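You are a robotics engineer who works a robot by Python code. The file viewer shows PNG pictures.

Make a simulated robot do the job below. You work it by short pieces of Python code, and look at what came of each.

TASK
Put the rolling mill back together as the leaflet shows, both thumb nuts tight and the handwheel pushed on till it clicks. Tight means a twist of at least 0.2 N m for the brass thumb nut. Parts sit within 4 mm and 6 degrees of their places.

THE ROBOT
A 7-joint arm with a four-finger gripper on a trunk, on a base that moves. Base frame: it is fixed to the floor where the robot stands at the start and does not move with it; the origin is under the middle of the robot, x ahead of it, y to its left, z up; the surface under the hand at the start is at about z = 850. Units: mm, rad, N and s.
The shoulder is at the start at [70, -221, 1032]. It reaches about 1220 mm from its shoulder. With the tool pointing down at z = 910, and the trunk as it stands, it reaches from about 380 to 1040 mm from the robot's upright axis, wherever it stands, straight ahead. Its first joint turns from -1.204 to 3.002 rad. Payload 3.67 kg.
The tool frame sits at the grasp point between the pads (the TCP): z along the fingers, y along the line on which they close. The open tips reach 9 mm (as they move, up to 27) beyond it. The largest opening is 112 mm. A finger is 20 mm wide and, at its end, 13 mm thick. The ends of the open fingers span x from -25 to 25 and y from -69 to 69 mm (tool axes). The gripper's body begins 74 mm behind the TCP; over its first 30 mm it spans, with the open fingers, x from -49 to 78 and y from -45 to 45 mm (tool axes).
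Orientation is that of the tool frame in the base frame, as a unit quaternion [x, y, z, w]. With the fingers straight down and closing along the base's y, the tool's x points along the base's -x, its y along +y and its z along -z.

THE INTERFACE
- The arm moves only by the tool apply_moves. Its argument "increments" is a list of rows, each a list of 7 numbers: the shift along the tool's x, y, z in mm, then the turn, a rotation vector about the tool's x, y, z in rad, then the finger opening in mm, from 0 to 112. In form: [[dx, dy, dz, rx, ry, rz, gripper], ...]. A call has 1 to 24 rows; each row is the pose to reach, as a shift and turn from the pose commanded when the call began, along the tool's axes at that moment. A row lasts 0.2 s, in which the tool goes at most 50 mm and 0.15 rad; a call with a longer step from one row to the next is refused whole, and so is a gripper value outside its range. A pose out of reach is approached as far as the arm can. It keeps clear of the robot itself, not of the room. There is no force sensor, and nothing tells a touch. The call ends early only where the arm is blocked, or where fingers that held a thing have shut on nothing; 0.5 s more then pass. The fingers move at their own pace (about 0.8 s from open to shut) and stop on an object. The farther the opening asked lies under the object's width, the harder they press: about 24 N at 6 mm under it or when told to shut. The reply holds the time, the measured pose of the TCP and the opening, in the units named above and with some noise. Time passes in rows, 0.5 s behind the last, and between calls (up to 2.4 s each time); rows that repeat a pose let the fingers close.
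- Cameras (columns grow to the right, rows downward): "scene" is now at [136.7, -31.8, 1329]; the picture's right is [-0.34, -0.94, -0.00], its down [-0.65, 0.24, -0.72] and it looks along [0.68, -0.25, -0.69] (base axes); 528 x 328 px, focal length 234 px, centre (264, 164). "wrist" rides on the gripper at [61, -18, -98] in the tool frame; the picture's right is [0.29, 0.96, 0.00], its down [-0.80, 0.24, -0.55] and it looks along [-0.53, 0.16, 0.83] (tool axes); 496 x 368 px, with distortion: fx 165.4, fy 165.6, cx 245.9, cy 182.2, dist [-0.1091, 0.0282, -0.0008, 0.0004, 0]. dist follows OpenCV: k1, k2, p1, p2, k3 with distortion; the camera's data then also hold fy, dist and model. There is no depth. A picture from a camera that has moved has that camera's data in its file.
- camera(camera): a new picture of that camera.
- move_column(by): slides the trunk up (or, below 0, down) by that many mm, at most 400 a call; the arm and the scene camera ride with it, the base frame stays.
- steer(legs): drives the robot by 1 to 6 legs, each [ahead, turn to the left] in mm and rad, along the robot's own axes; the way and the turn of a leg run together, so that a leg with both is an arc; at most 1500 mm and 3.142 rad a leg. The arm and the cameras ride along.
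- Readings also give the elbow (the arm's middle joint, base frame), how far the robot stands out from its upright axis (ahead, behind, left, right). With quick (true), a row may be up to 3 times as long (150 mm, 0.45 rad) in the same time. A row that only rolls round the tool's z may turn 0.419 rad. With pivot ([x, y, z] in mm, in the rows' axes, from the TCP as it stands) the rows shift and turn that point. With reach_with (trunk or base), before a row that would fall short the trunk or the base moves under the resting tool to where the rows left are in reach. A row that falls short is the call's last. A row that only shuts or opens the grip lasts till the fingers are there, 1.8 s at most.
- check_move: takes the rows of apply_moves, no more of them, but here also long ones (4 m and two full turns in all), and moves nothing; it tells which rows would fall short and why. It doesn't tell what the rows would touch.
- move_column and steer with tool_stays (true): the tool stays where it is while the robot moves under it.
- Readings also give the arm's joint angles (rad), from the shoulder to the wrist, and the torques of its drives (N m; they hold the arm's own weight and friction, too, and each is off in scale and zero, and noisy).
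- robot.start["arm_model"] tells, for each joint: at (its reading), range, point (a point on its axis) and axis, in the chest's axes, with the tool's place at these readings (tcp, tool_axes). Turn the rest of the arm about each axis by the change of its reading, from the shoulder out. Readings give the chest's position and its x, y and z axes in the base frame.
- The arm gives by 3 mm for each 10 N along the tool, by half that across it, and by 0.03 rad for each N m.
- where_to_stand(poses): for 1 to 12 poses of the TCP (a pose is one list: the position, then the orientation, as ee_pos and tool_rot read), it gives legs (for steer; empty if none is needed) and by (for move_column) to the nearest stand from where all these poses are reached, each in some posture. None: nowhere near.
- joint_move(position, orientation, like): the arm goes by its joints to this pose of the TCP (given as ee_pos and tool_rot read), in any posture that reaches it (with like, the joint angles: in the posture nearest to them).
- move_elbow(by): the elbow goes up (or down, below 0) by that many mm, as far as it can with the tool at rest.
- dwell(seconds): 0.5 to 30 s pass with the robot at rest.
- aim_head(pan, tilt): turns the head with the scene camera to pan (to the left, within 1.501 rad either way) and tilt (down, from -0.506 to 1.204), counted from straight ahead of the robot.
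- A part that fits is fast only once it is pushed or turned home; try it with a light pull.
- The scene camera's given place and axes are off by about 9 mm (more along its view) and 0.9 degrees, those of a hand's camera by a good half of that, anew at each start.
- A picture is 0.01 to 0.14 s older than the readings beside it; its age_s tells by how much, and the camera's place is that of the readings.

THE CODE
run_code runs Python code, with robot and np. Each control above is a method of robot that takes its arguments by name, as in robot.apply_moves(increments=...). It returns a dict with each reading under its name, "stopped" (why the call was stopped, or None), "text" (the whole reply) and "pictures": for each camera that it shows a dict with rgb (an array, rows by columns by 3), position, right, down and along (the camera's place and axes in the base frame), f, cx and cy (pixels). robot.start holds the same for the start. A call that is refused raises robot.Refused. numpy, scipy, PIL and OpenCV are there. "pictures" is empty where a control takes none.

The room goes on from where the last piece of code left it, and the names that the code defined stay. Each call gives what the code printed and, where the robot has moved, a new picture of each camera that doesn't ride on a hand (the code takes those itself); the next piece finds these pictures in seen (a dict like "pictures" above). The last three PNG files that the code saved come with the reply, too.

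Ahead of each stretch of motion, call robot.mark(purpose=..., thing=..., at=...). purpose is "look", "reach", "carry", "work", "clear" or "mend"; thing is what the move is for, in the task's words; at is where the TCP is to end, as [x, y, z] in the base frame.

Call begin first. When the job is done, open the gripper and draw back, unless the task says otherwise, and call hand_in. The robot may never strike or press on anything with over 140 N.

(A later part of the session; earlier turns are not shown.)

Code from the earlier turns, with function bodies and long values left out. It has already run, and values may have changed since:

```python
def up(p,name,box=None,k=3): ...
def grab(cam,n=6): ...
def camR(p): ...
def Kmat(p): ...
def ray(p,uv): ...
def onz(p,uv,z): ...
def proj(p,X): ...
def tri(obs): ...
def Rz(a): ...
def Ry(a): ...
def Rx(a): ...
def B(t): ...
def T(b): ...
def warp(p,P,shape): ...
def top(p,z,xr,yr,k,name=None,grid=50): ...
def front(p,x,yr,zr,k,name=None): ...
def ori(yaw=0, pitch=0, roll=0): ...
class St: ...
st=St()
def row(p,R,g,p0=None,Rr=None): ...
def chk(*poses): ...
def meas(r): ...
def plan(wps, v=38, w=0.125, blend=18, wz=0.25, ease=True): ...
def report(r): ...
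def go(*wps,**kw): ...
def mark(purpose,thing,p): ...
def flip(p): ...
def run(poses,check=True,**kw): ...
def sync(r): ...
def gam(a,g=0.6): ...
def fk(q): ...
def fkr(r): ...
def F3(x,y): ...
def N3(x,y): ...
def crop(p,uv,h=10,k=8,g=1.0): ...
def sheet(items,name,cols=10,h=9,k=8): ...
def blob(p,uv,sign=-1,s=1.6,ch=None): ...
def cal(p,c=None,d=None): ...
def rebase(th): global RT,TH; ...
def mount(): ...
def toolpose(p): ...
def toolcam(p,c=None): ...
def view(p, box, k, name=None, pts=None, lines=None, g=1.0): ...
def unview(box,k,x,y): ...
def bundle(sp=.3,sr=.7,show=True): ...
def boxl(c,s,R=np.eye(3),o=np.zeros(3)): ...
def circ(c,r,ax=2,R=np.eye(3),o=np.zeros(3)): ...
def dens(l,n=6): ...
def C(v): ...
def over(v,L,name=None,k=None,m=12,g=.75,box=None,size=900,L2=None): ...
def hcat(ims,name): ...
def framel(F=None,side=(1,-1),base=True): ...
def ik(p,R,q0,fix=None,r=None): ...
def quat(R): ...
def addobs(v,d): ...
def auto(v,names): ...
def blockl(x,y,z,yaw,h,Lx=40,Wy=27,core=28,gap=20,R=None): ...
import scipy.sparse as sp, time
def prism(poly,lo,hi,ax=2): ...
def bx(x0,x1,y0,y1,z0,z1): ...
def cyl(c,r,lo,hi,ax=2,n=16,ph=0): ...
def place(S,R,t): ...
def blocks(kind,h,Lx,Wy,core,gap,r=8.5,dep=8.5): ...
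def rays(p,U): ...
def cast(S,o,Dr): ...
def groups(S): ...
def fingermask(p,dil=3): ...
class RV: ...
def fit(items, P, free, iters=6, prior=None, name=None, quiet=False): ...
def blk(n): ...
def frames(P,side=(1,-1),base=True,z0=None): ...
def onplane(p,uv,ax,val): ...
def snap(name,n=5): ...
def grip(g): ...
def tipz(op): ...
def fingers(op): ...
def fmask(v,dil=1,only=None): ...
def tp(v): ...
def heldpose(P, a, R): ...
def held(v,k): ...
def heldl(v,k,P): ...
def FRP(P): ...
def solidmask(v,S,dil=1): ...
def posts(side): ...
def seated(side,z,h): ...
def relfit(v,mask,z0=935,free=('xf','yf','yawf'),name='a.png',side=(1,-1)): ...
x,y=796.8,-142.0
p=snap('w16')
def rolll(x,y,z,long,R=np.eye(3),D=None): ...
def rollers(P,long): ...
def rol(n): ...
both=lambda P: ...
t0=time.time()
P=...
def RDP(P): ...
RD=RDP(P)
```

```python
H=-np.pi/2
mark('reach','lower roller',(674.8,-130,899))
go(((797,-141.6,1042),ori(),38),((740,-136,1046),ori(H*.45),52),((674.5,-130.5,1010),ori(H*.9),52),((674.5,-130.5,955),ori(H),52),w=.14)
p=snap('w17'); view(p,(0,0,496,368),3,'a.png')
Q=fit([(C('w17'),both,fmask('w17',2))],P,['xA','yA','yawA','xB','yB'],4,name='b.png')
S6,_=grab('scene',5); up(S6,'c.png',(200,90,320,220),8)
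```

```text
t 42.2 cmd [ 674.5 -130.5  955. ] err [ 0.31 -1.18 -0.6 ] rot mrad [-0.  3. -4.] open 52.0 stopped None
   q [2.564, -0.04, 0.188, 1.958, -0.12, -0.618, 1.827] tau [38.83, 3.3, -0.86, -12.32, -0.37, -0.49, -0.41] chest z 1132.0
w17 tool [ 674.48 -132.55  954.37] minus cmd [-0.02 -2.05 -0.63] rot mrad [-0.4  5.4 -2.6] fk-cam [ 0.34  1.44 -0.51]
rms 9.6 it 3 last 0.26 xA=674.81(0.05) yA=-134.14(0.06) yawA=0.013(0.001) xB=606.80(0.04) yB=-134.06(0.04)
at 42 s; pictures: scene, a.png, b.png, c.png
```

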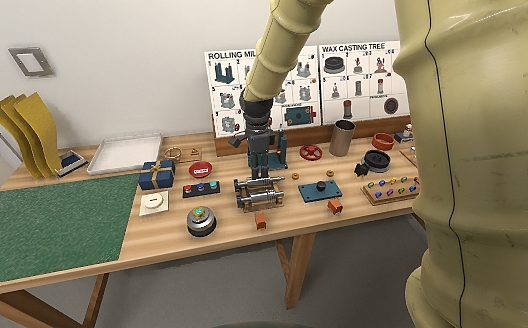

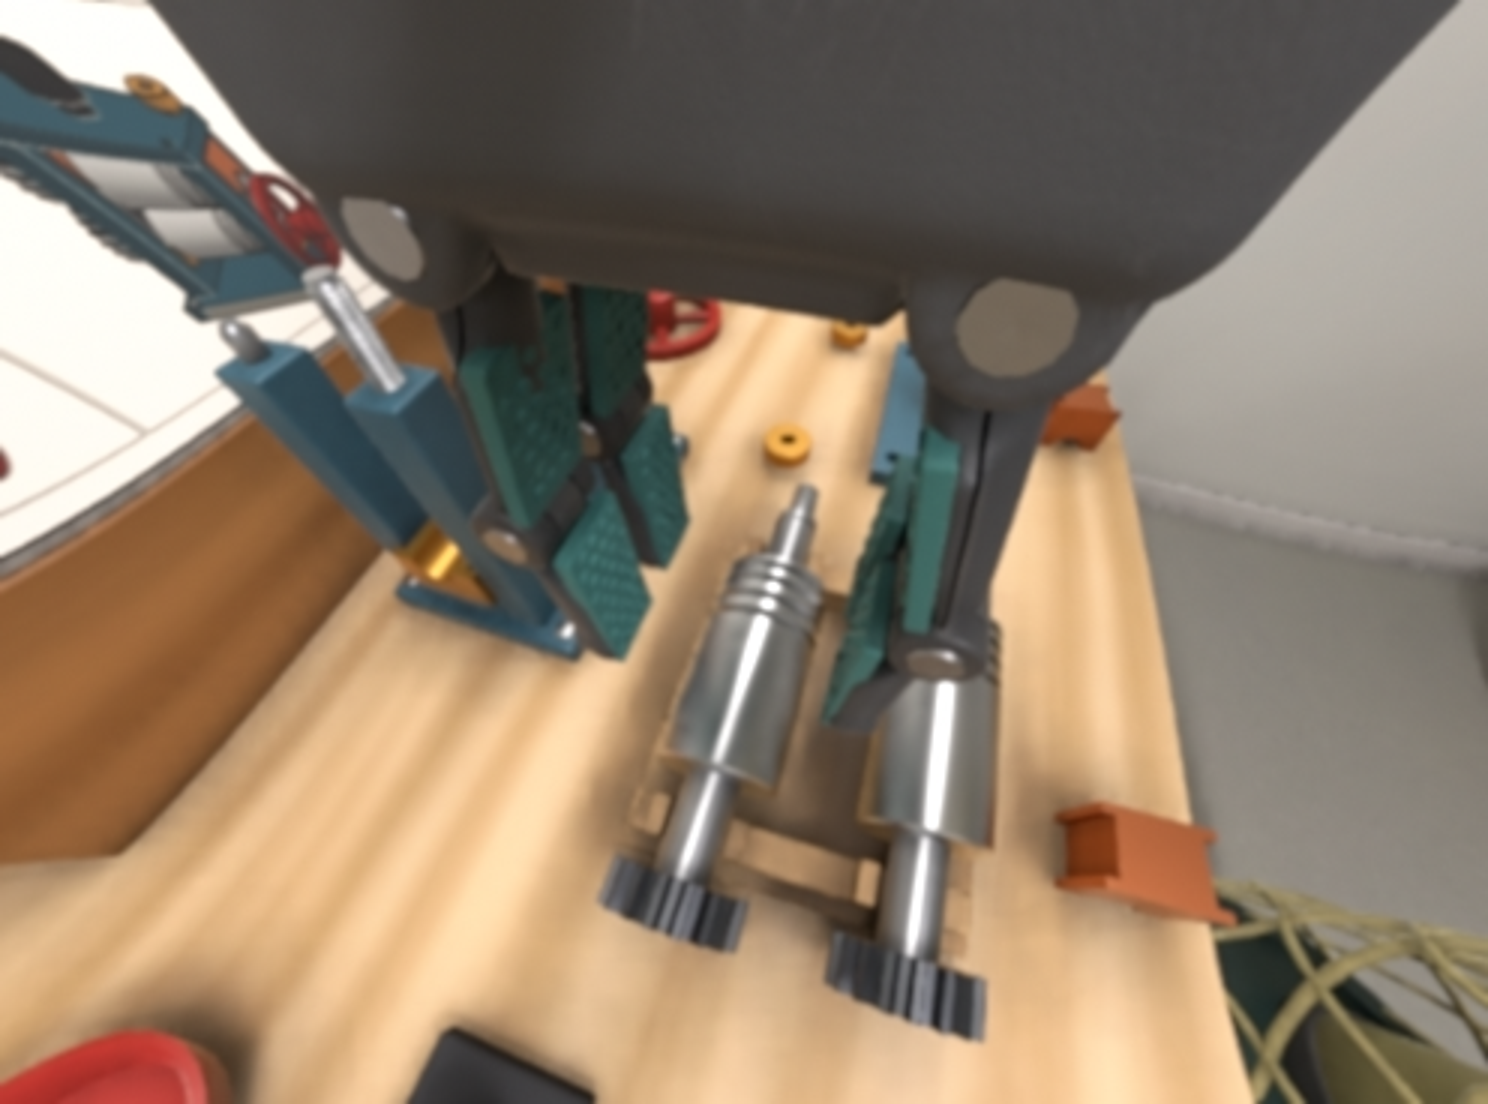

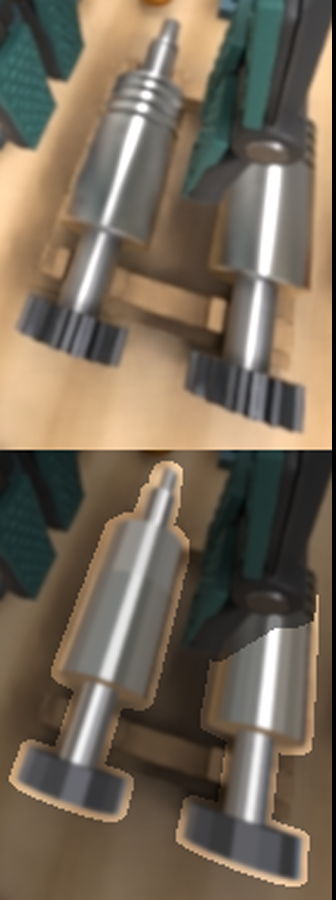

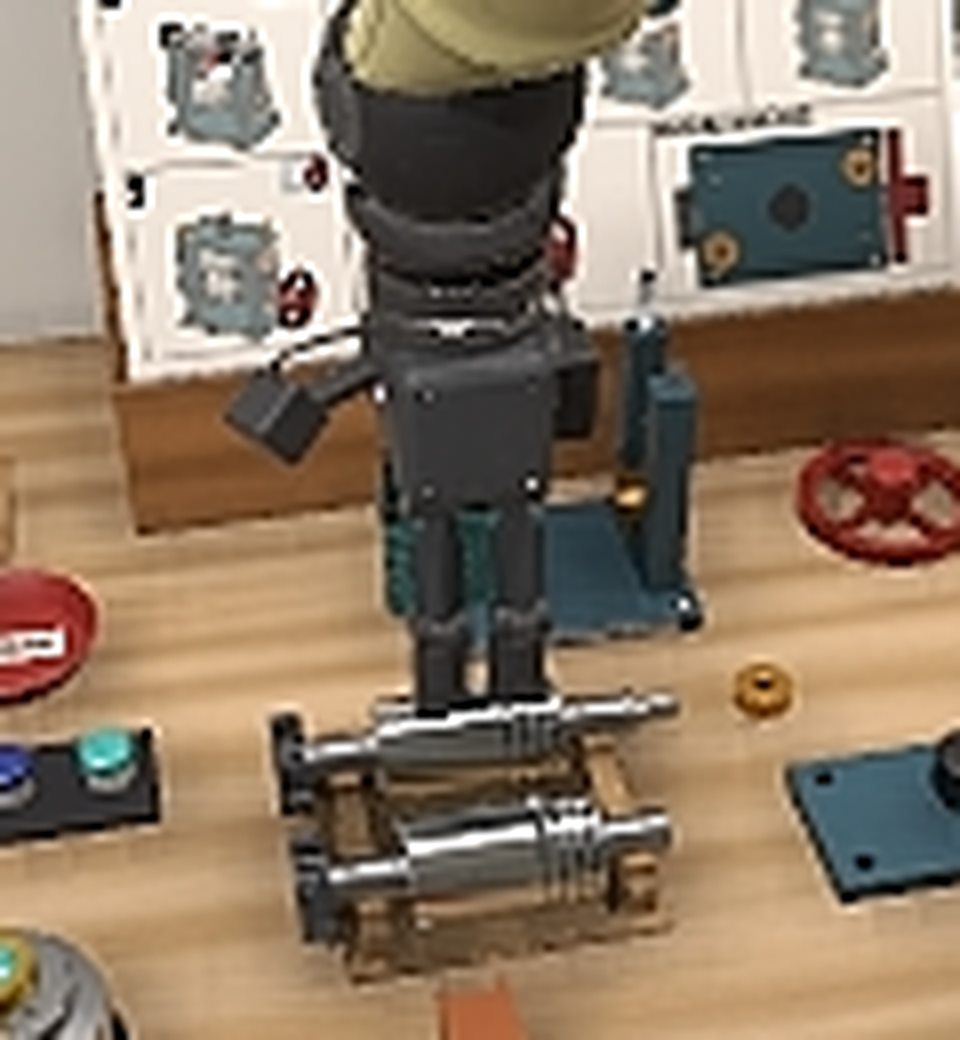

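```python
go(((674.7,-128,900),ori(H),52),v=20)
if st.mp[2]-st.p[2]>2.5: raise RuntimeError('touch')
grip(28); p=snap('w18'); i1=view(p,(170,130,330,368),4)
mark('carry','lower roller',(796.7,-189,922))
go(((674.7,-128,975),ori(H),28),((700,-160,1052),ori(H),28),v=28)
p=snap('w19'); hcat([i1,view(p,(170,130,330,368),4)],'a.png'); view(p,(0,0,496,368),3,'b.png');
```

```text
t 44.0 cmd [ 674.7 -128.   900. ] err [ 2.   0.2 -0.1] rot mrad [-0.  3. -4.] open 52.0 stopped None
   q [2.478, -0.058, 0.182, 1.957, -0.133, -0.531, 1.843] tau [40.54, 5.91, 0.28, -10.26, -0.32, -0.36, -0.23] chest z 1131.6
t 44.8 cmd [ 674.7 -128.   900. ] err [ 1.56 -0.07 -0.6 ] rot mrad [ 2.  6. -2.] open 41.6 stopped None
   q [2.477, -0.058, 0.182, 1.957, -0.134, -0.532, 1.841] tau [42.23, 3.16, 0.4, -12.05, -0.35, -0.14, -0.21] chest z 1131.6
w18 tool [ 675.84 -128.99  898.62] minus cmd [ 1.14 -0.99 -1.38] rot mrad [ 0.1  6.2 -3.2] fk-cam [-1.2   0.69  0.45]
t 47.2 cmd [ 700. -160. 1052.] err [ 1.76  1.63 -0.6 ] rot mrad [-1.  6. -4.] open 41.6 stopped None
   q [2.662, 0.012, 0.171, 1.864, -0.126, -0.813, 1.78] tau [46.0, 3.25, 1.42, -17.36, -0.29, -0.6, -0.44] chest z 1132.2
w19 tool [ 701.68 -160.01 1050.07] minus cmd [ 1.68 -0.01 -1.93] rot mrad [-0.2  4.5 -2.8] fk-cam [ 0.36  0.87 -0.02]
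at 47 s; pictures: scene, a.png, b.png
```

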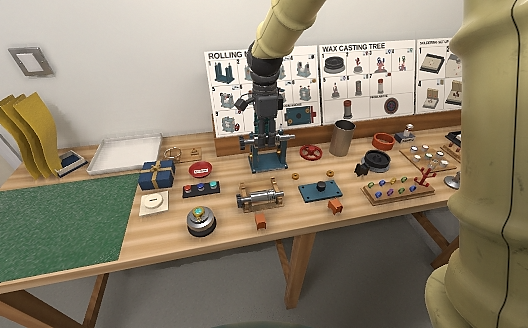

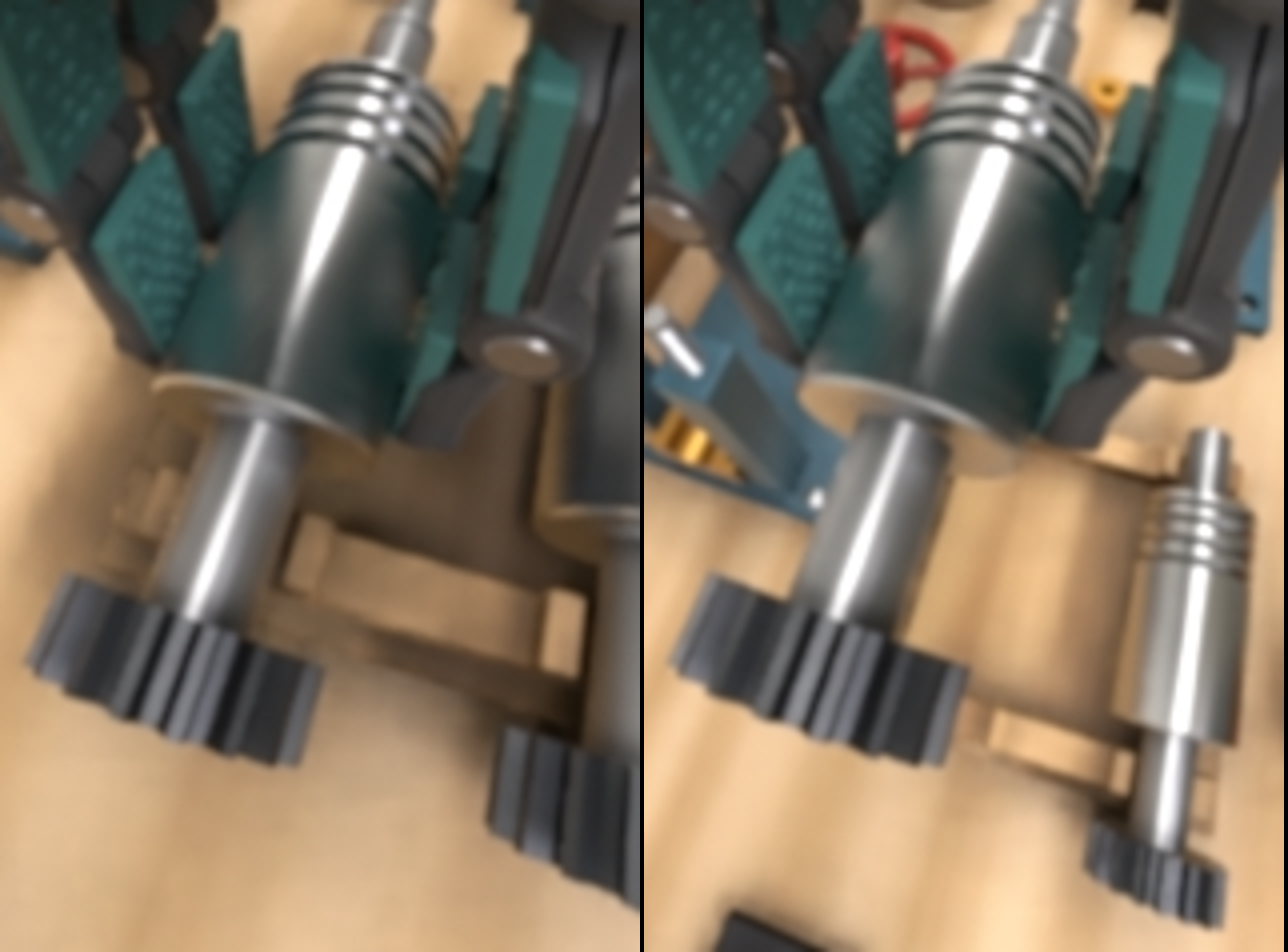

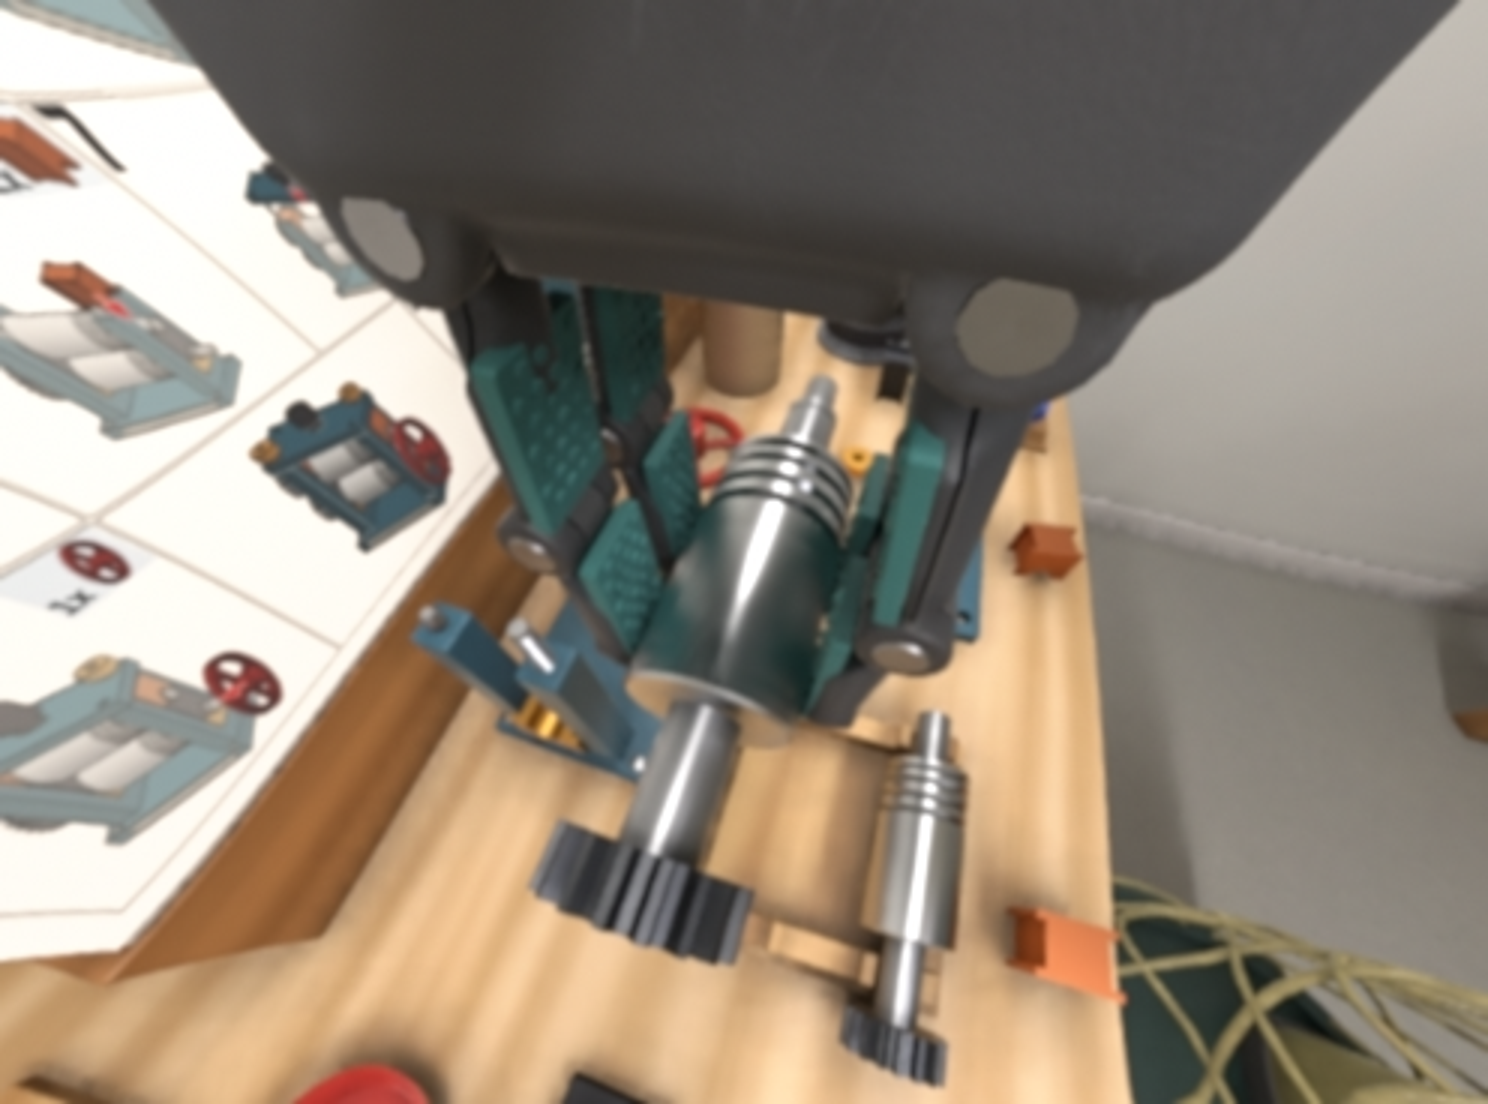

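```python
go(((795.6,-189.3,1052),ori(H),28),((795.6,-189.3,949),ori(H),28),v=24,blend=14)
p=snap('w20'); view(p,(0,0,496,368),3,'b.png')
def heldr(v,long):
    a,R=tp(v); Ru=R@ori(H).T
    return lambda P: place(rollers(P,long),Ru@Rz(P['rz'])@Rx(P['rx']),a+Ru@np.array([P['hx'],P['hy'],P['hz']]))
P.update(hx=-.5,hy=-5.1,hz=-17.3,rx=0,rz=0,Rb=21,Rj=8)
P=fit([(C(v),heldr(v,True),fmask(v,1,'R')) for v in ['w18','w19']],P,['hx','hy','rz','Bl','G0','G1','Rg'],4,name='a.png',prior=dict(Bl=.3,G0=.3,G1=.3))
```

```text
t 49.7 cmd [ 795.6 -189.3  949. ] err [-1.84 -0.51  1.5 ] rot mrad [-1.  6. -2.] open 41.6 stopped None
   q [2.405, 0.033, 0.136, 1.655, -0.169, -0.77, 1.749] tau [54.45, 2.29, 2.23, -17.23, -0.48, -0.47, -0.38] chest z 1132.1
w20 tool [ 793.89 -190.84  950.05] minus cmd [-1.71 -1.54  1.05] rot mrad [-2.1  6.6 -3.3] fk-cam [-0.59  1.59 -0.82]
rms 13.8 it 3 last 0.90 hx=-0.45(0.04) hy=-5.33(0.10) rz=0.002(0.001) Bl=37.60(0.11) G0=69.20(0.13) G1=81.35(0.11) Rg=21.50(0.09)
at 50 s; pictures: scene, b.png, a.png
```

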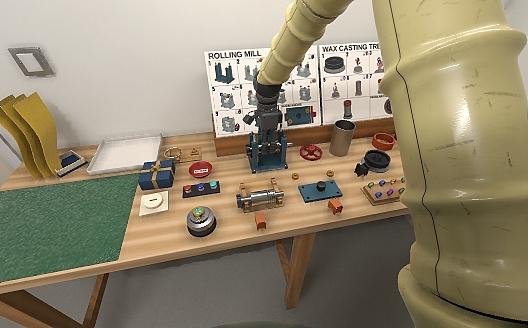

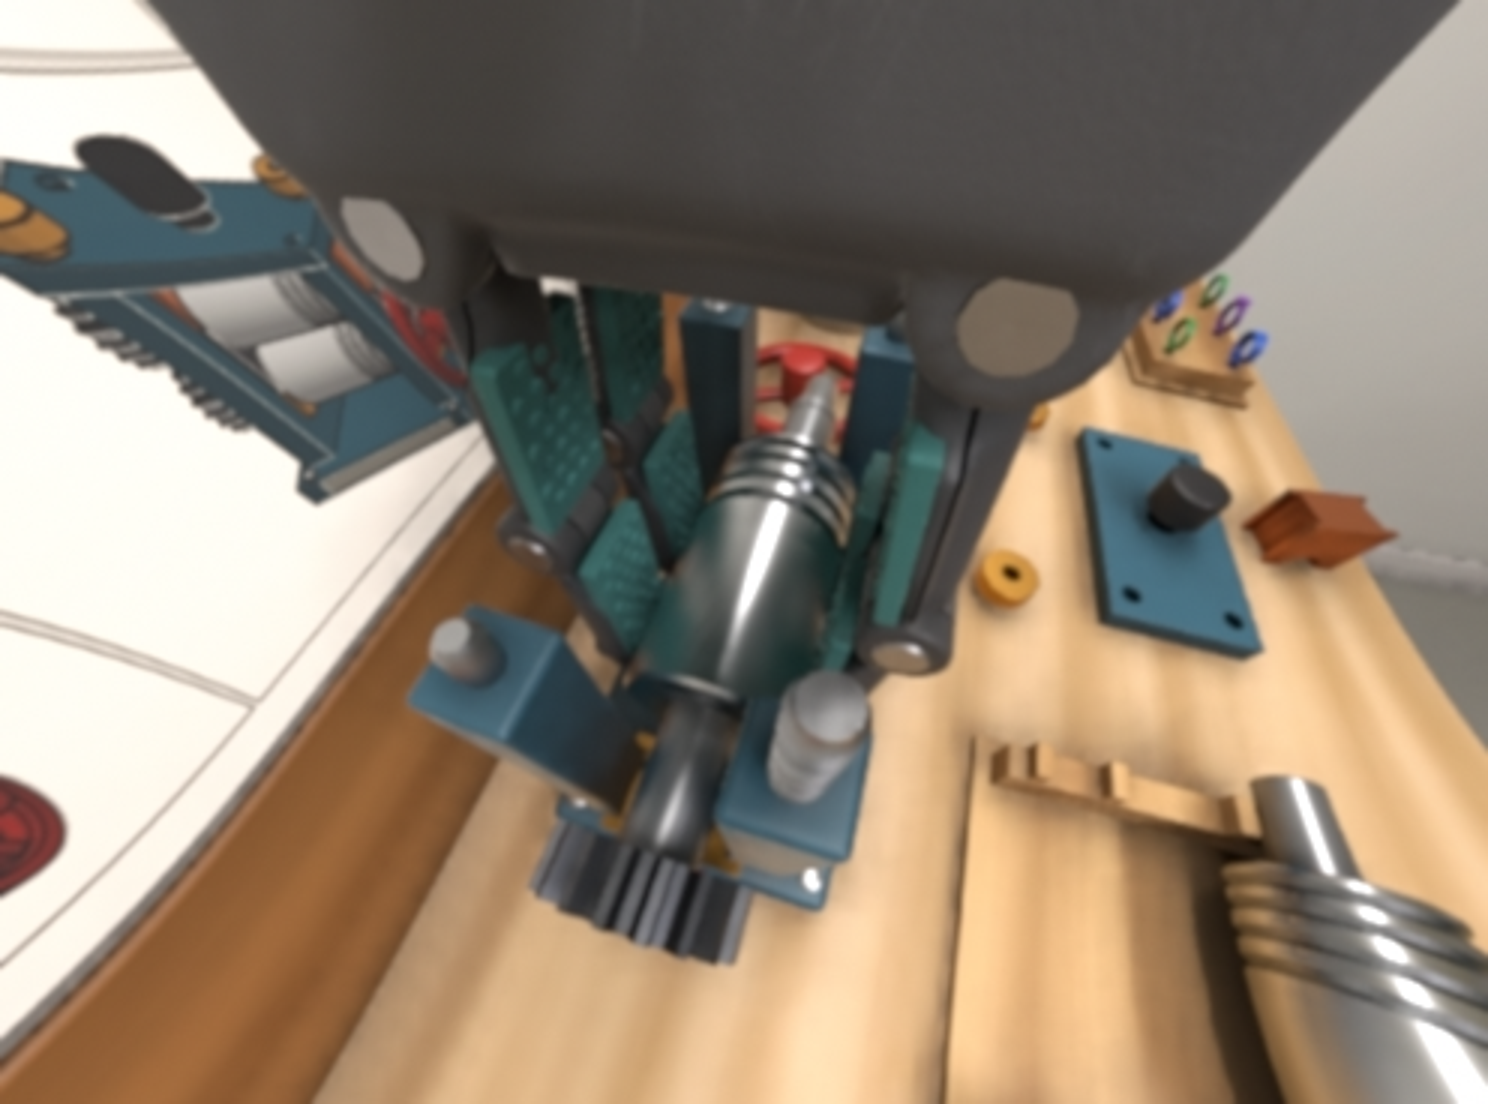

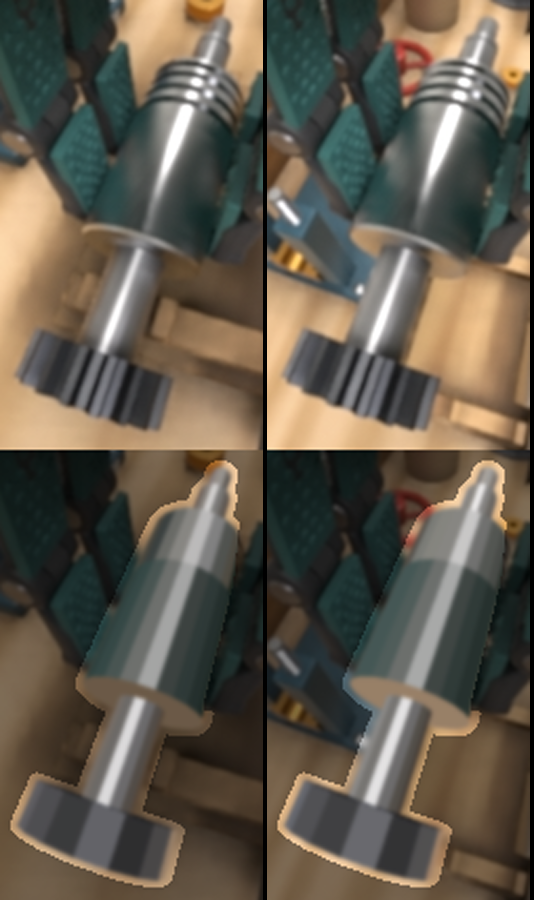

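```python
Q=relfit('w20',np.zeros((368,496),bool),z0=950,free=('xf','yf','ztop'),side=(1,))
a,R=tp('w20'); c=a+R@ori(H).T@np.array([P['hx'],P['hy'],P['hz']]); print(c,Q['xf'],Q['yf'])
Psave=P; P=Q
over('w20',rolll(*c,True,D=RDP(P)),'b.png',box=(125,85,315,335),k=5,L2=posts(1)+posts(-1)+seated(1,884,20)[1:2]); P=Psave
```

```text
rms 10.6 it 4 last 0.15 xf=796.49(0.03) yf=-194.77(0.04) ztop=978.95(0.09)
[ 793.32 -196.21  932.77] 796.4882945905929 -194.77286342916756
w20 (125, 85, 315, 335) 5
at 50 s; pictures: a.png, b.png
```

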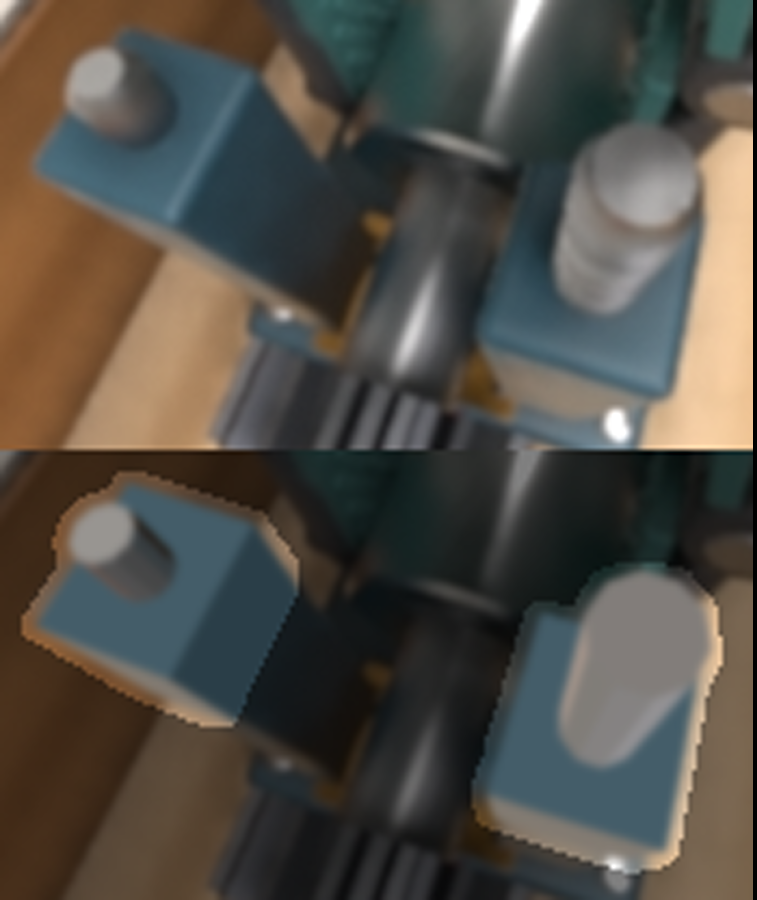

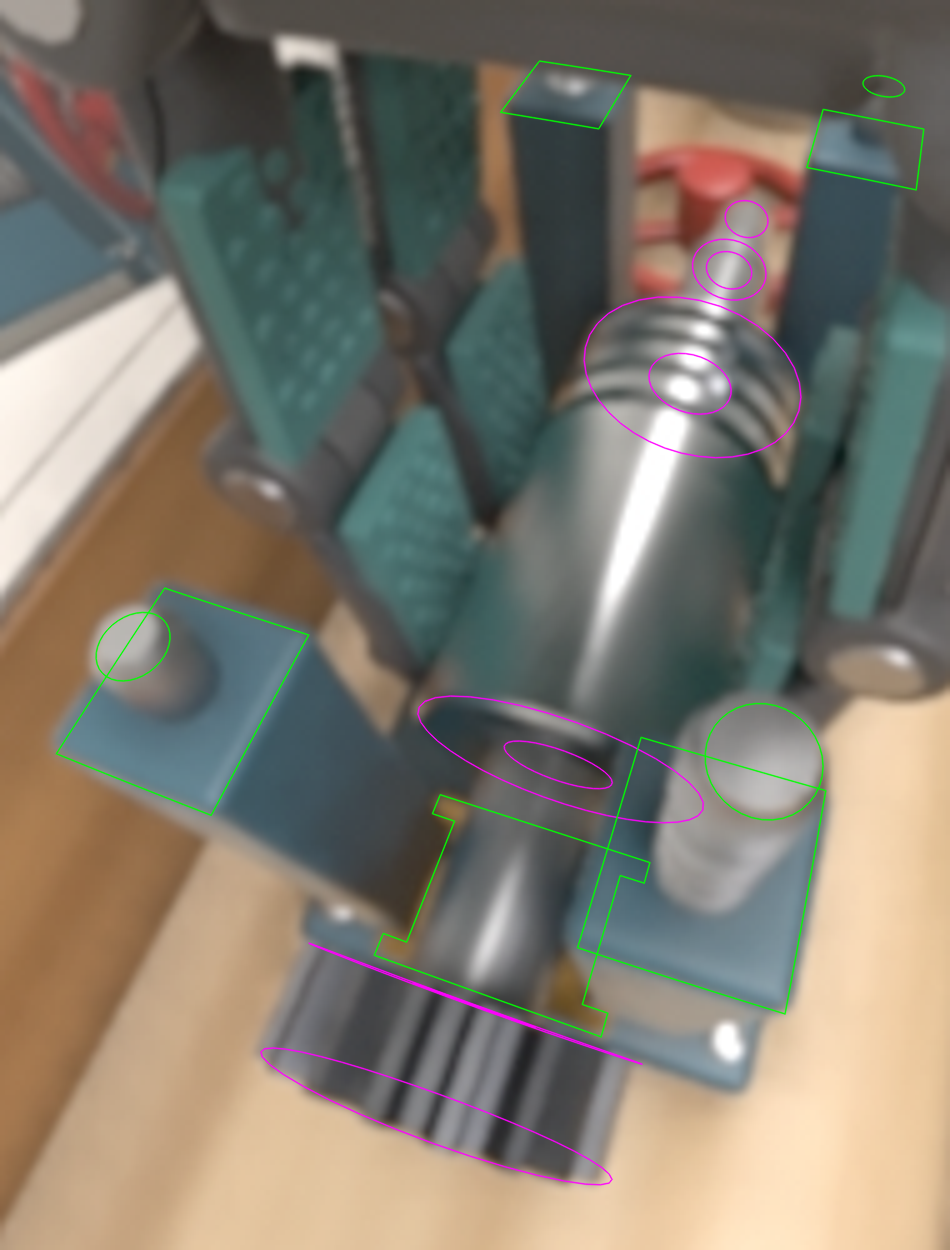

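```python
x,y=798.6,-187.8; O=ori(H+.002)
run([((x,y,946),O,28),((x,y,941),O,28),((x,y,937),O,28),((x,y,933),O,28)])
if st.mp[2]-st.p[2]<3.2:
    run([((x,y,929),O,28),((x,y,925),O,28),((x,y,922),O,28),((x,y,920),O,28)])
p=snap('w21'); view(p,(0,0,496,368),3,'b.png')
Q=relfit('w21',np.zeros((368,496),bool),z0=955,free=('xf','yf','ztop'),side=(1,))
a,R=tp('w21'); c=a+R@ori(H).T@np.array([P['hx'],P['hy'],P['hz']]); print(c,Q['xf'],Q['yf'])
```

```text
t 50.8 cmd [ 798.6 -187.8  933. ] err [ 1.94  0.99 -1.9 ] rot mrad [-3.  7. -6.] open 41.6 stopped None
   q [2.374, 0.026, 0.133, 1.639, -0.166, -0.752, 1.747] tau [56.76, 0.97, 2.58, -16.59, -0.31, -0.72, -0.49] chest z 1132.0
t 51.8 cmd [ 798.6 -187.8  920. ] err [-2.14 -0.07  3.  ] rot mrad [-3. 10. -6.] open 41.6 stopped None
   q [2.361, 0.024, 0.131, 1.642, -0.164, -0.742, 1.747] tau [53.71, 0.77, 1.47, -19.12, -0.28, 1.31, -0.31] chest z 1132.6
w21 tool [ 798.31 -188.25  922.12] minus cmd [-0.29 -0.45  2.12] rot mrad [-0.9  9.7 -5.7] fk-cam [-1.72  1.09 -0.11]
rms 12.6 it 3 last 0.14 xf=797.22(0.02) yf=-194.52(0.02) ztop=978.76(0.03)
[ 797.67 -193.6   904.83] 797.2179497433594 -194.52034947296258
at 52 s; pictures: scene, b.png, a.png
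```

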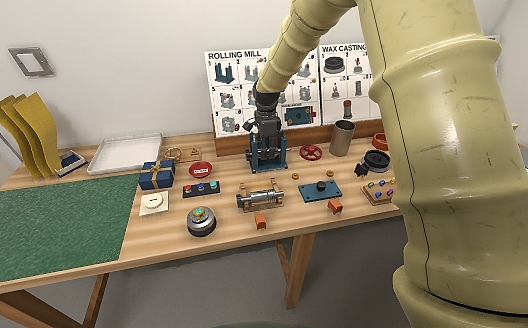

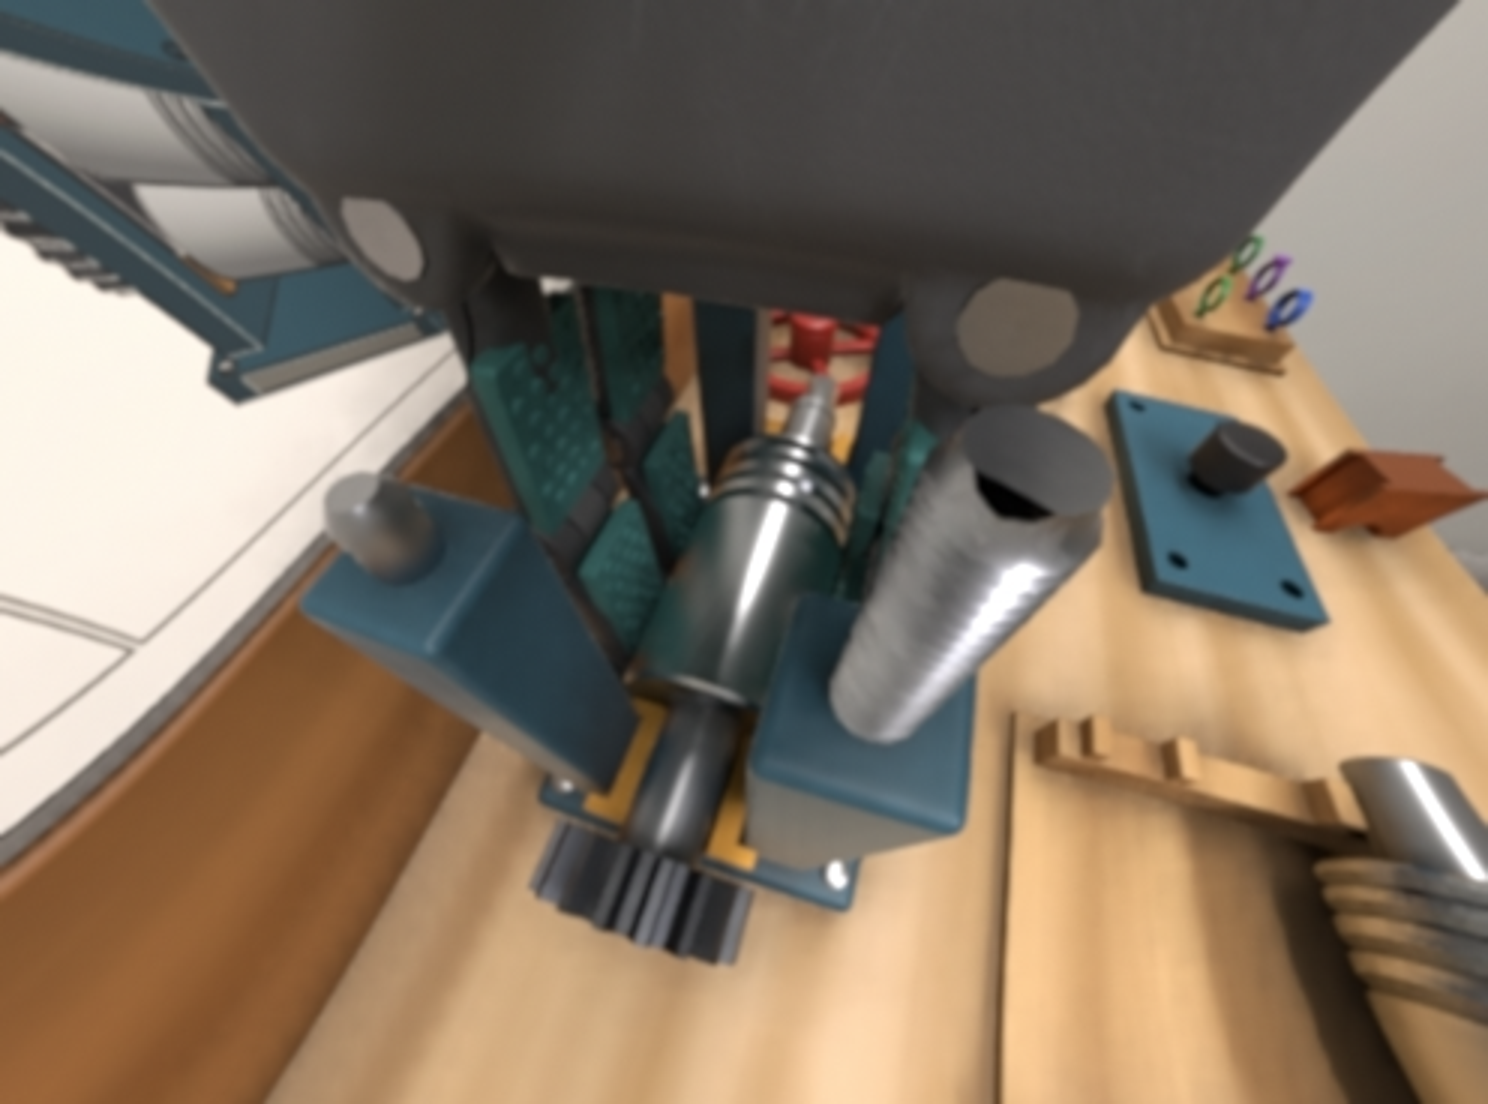

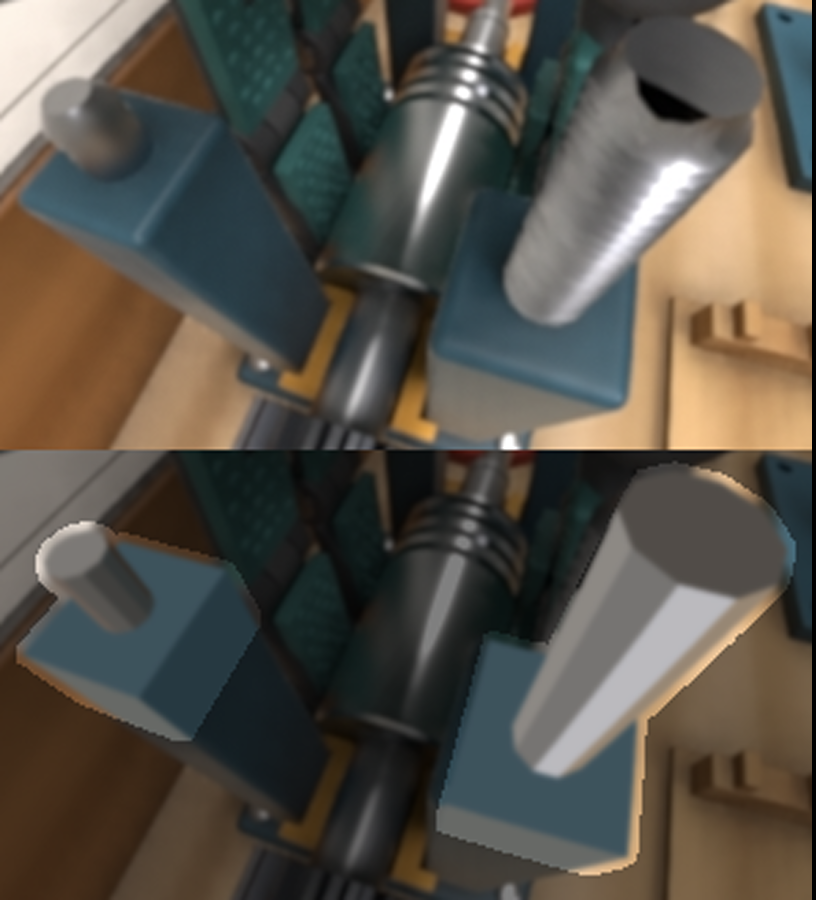

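```python
P.update(xd1=662,yd1=-523,yawd1=H+.1,hd=43,rd=8.8,depd=9)
P=fit([(C(v),blk('d1'),fmask(v,2)) for v in ['w2','w3']],P,['xd1','yd1','yawd1','hd'],12,name='b.png')
hcat([over(v,blockl(P['xd1'],P['yd1'],P['zt'],P['yawd1'],P['hd'],P['Lx'],P['Wy'],P['core'],P['gap']),size=700,L2=circ((706,-606,857),55)+circ((706,-606,890),46)) for v in ['w2','w3']],'c.png')
```

```text
rms 4.3 it 11 last 0.31 xd1=667.40(0.09) yd1=-519.95(0.10) yawd1=-1.535(0.005) hd=40.38(0.22)
w2 (333, 216, 435, 293) 6
w3 (218, 146, 296, 210) 8
at 52 s; pictures: b.png, c.png
```

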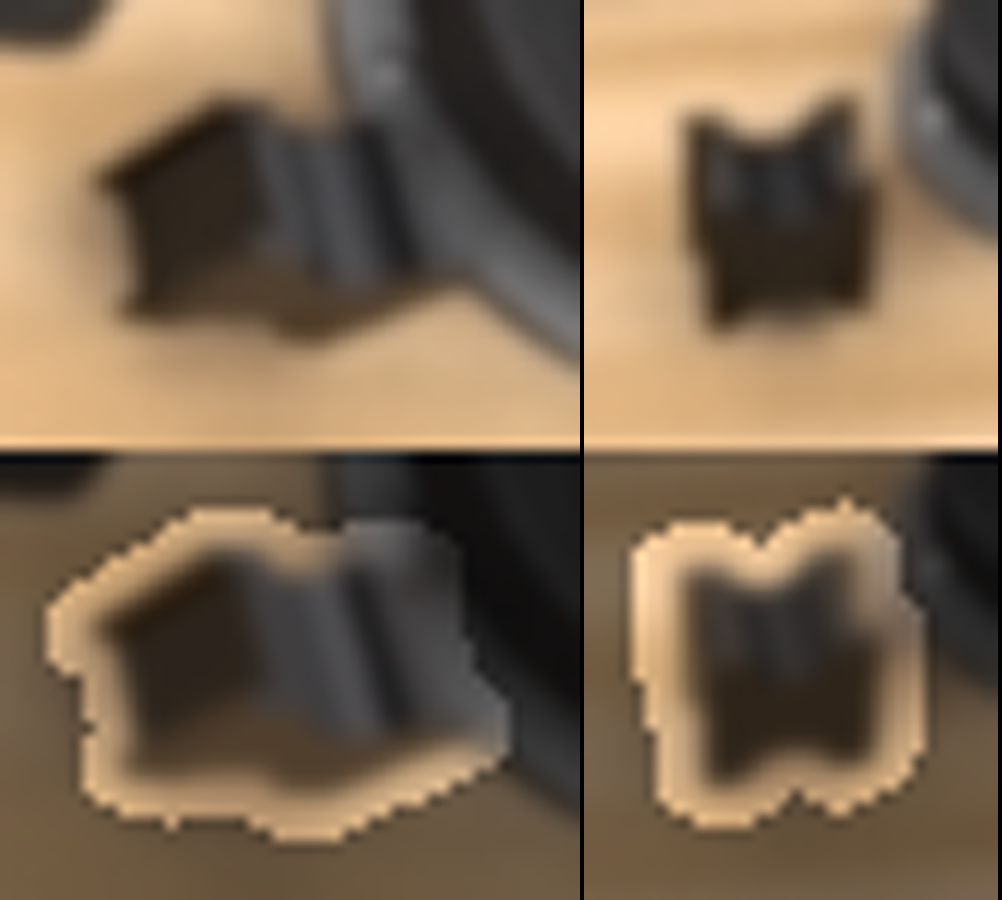

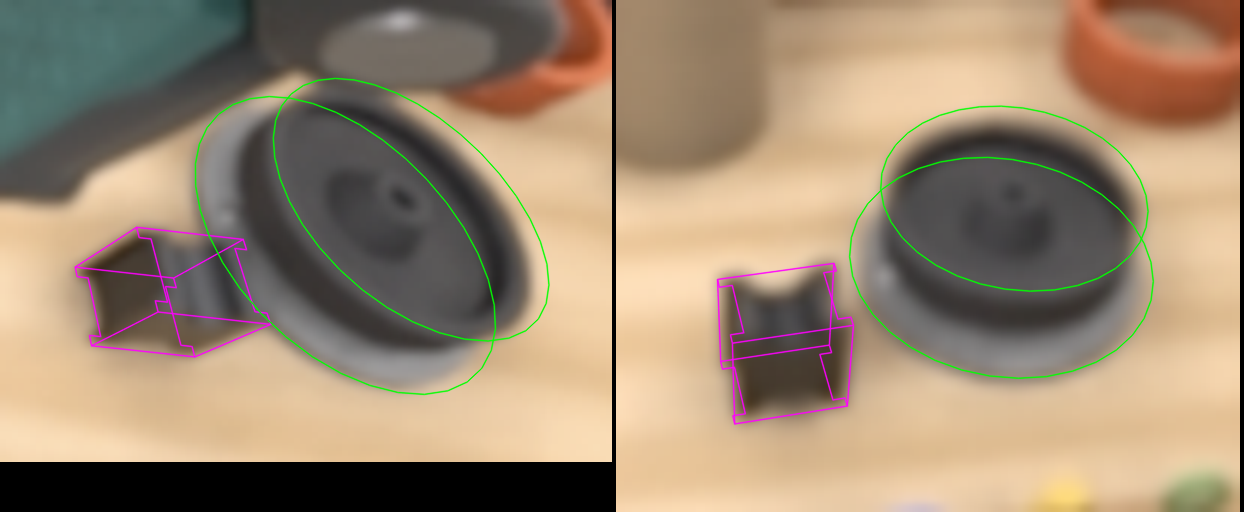

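```python
yw=P['yawd1']
def test(poses): print(len(poses),robot.check_move(increments=[row(*a) for a in poses[:24]])['text'])
pl=plan([((797.5,-188,1042),ori(H),52),((740,-300,1046),ori(H),52),((667.4,-520,1000),ori(yw),44),((667.4,-520,945),ori(yw),44)],v=42)
test(pl+[((667.4,-520,903),ori(yw),44),((667.4,-520,1000),ori(yw),44),((720,-330,1070),ori(-.6),44),((797,-247,1070),ori(0),44)])
```

```text
18 every row is in reach
at 52 s; pictures: scene
```

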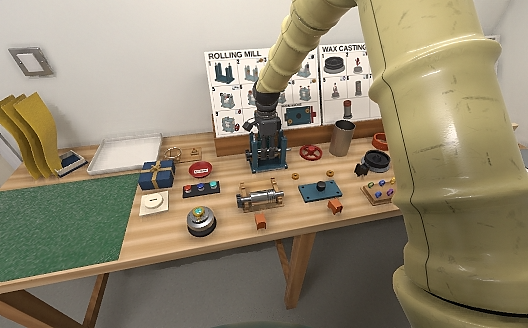

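```python
mark('clear','lower roller',(797.5,-188,1042))
grip(52)
mark('reach','dark middle block',(667.4,-520,903))
go(((797.5,-188,1042),ori(H),52),((740,-300,1046),ori(H),52),((667.4,-520,1000),ori(yw),44),((667.4,-520,945),ori(yw),44),v=42)
p=snap('w22'); view(p,(0,0,496,368),3,'a.png')
P=fit([(C(v),blk('d1'),fmask(v,2)) for v in ['w2','w3','w22']],P,['xd1','yd1','yawd1','hd','rd','depd'],8,name='b.png')
P=fit([(C(v),blk('d1'),fmask(v,2)) for v in ['w22']],P,['xd1','yd1','yawd1'],8)
```

```text
t 52.7 cmd [ 798.6 -187.8  920. ] err [-0.53 -0.12  0.4 ] rot mrad [-2.  4.  2.] open 52.6 stopped None
   q [2.36, 0.024, 0.129, 1.644, -0.168, -0.73, 1.742] tau [48.75, 1.02, 1.82, -12.5, -0.19, -0.41, -0.34] chest z 1132.6
t 56.1 cmd [ 667.4 -520.   945. ] err [0.36 1.81 2.4 ] rot mrad [0. 0. 2.] open 44.3 stopped None
   q [2.59, 0.445, -0.197, 1.82, -0.407, -0.712, 1.408] tau [36.92, -20.54, 4.09, -11.25, -0.24, -0.39, -0.49] chest z 1132.6
w22 tool [ 667.88 -519.05  947.71] minus cmd [0.48 0.95 2.71] rot mrad [-1.  -0.2  1.5] fk-cam [-0.28  1.46  0.35]
rms 4.3 it 7 last 0.11 xd1=666.36(0.06) yd1=-520.22(0.06) yawd1=-1.544(0.003) hd=42.16(0.17) rd=8.90(0.09) depd=10.20(0.33)
rms 3.4 it 2 last 0.14 xd1=666.01(0.05) yd1=-520.41(0.04) yawd1=-1.543(0.002)
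at 56 s; pictures: scene, a.png, b.png
```

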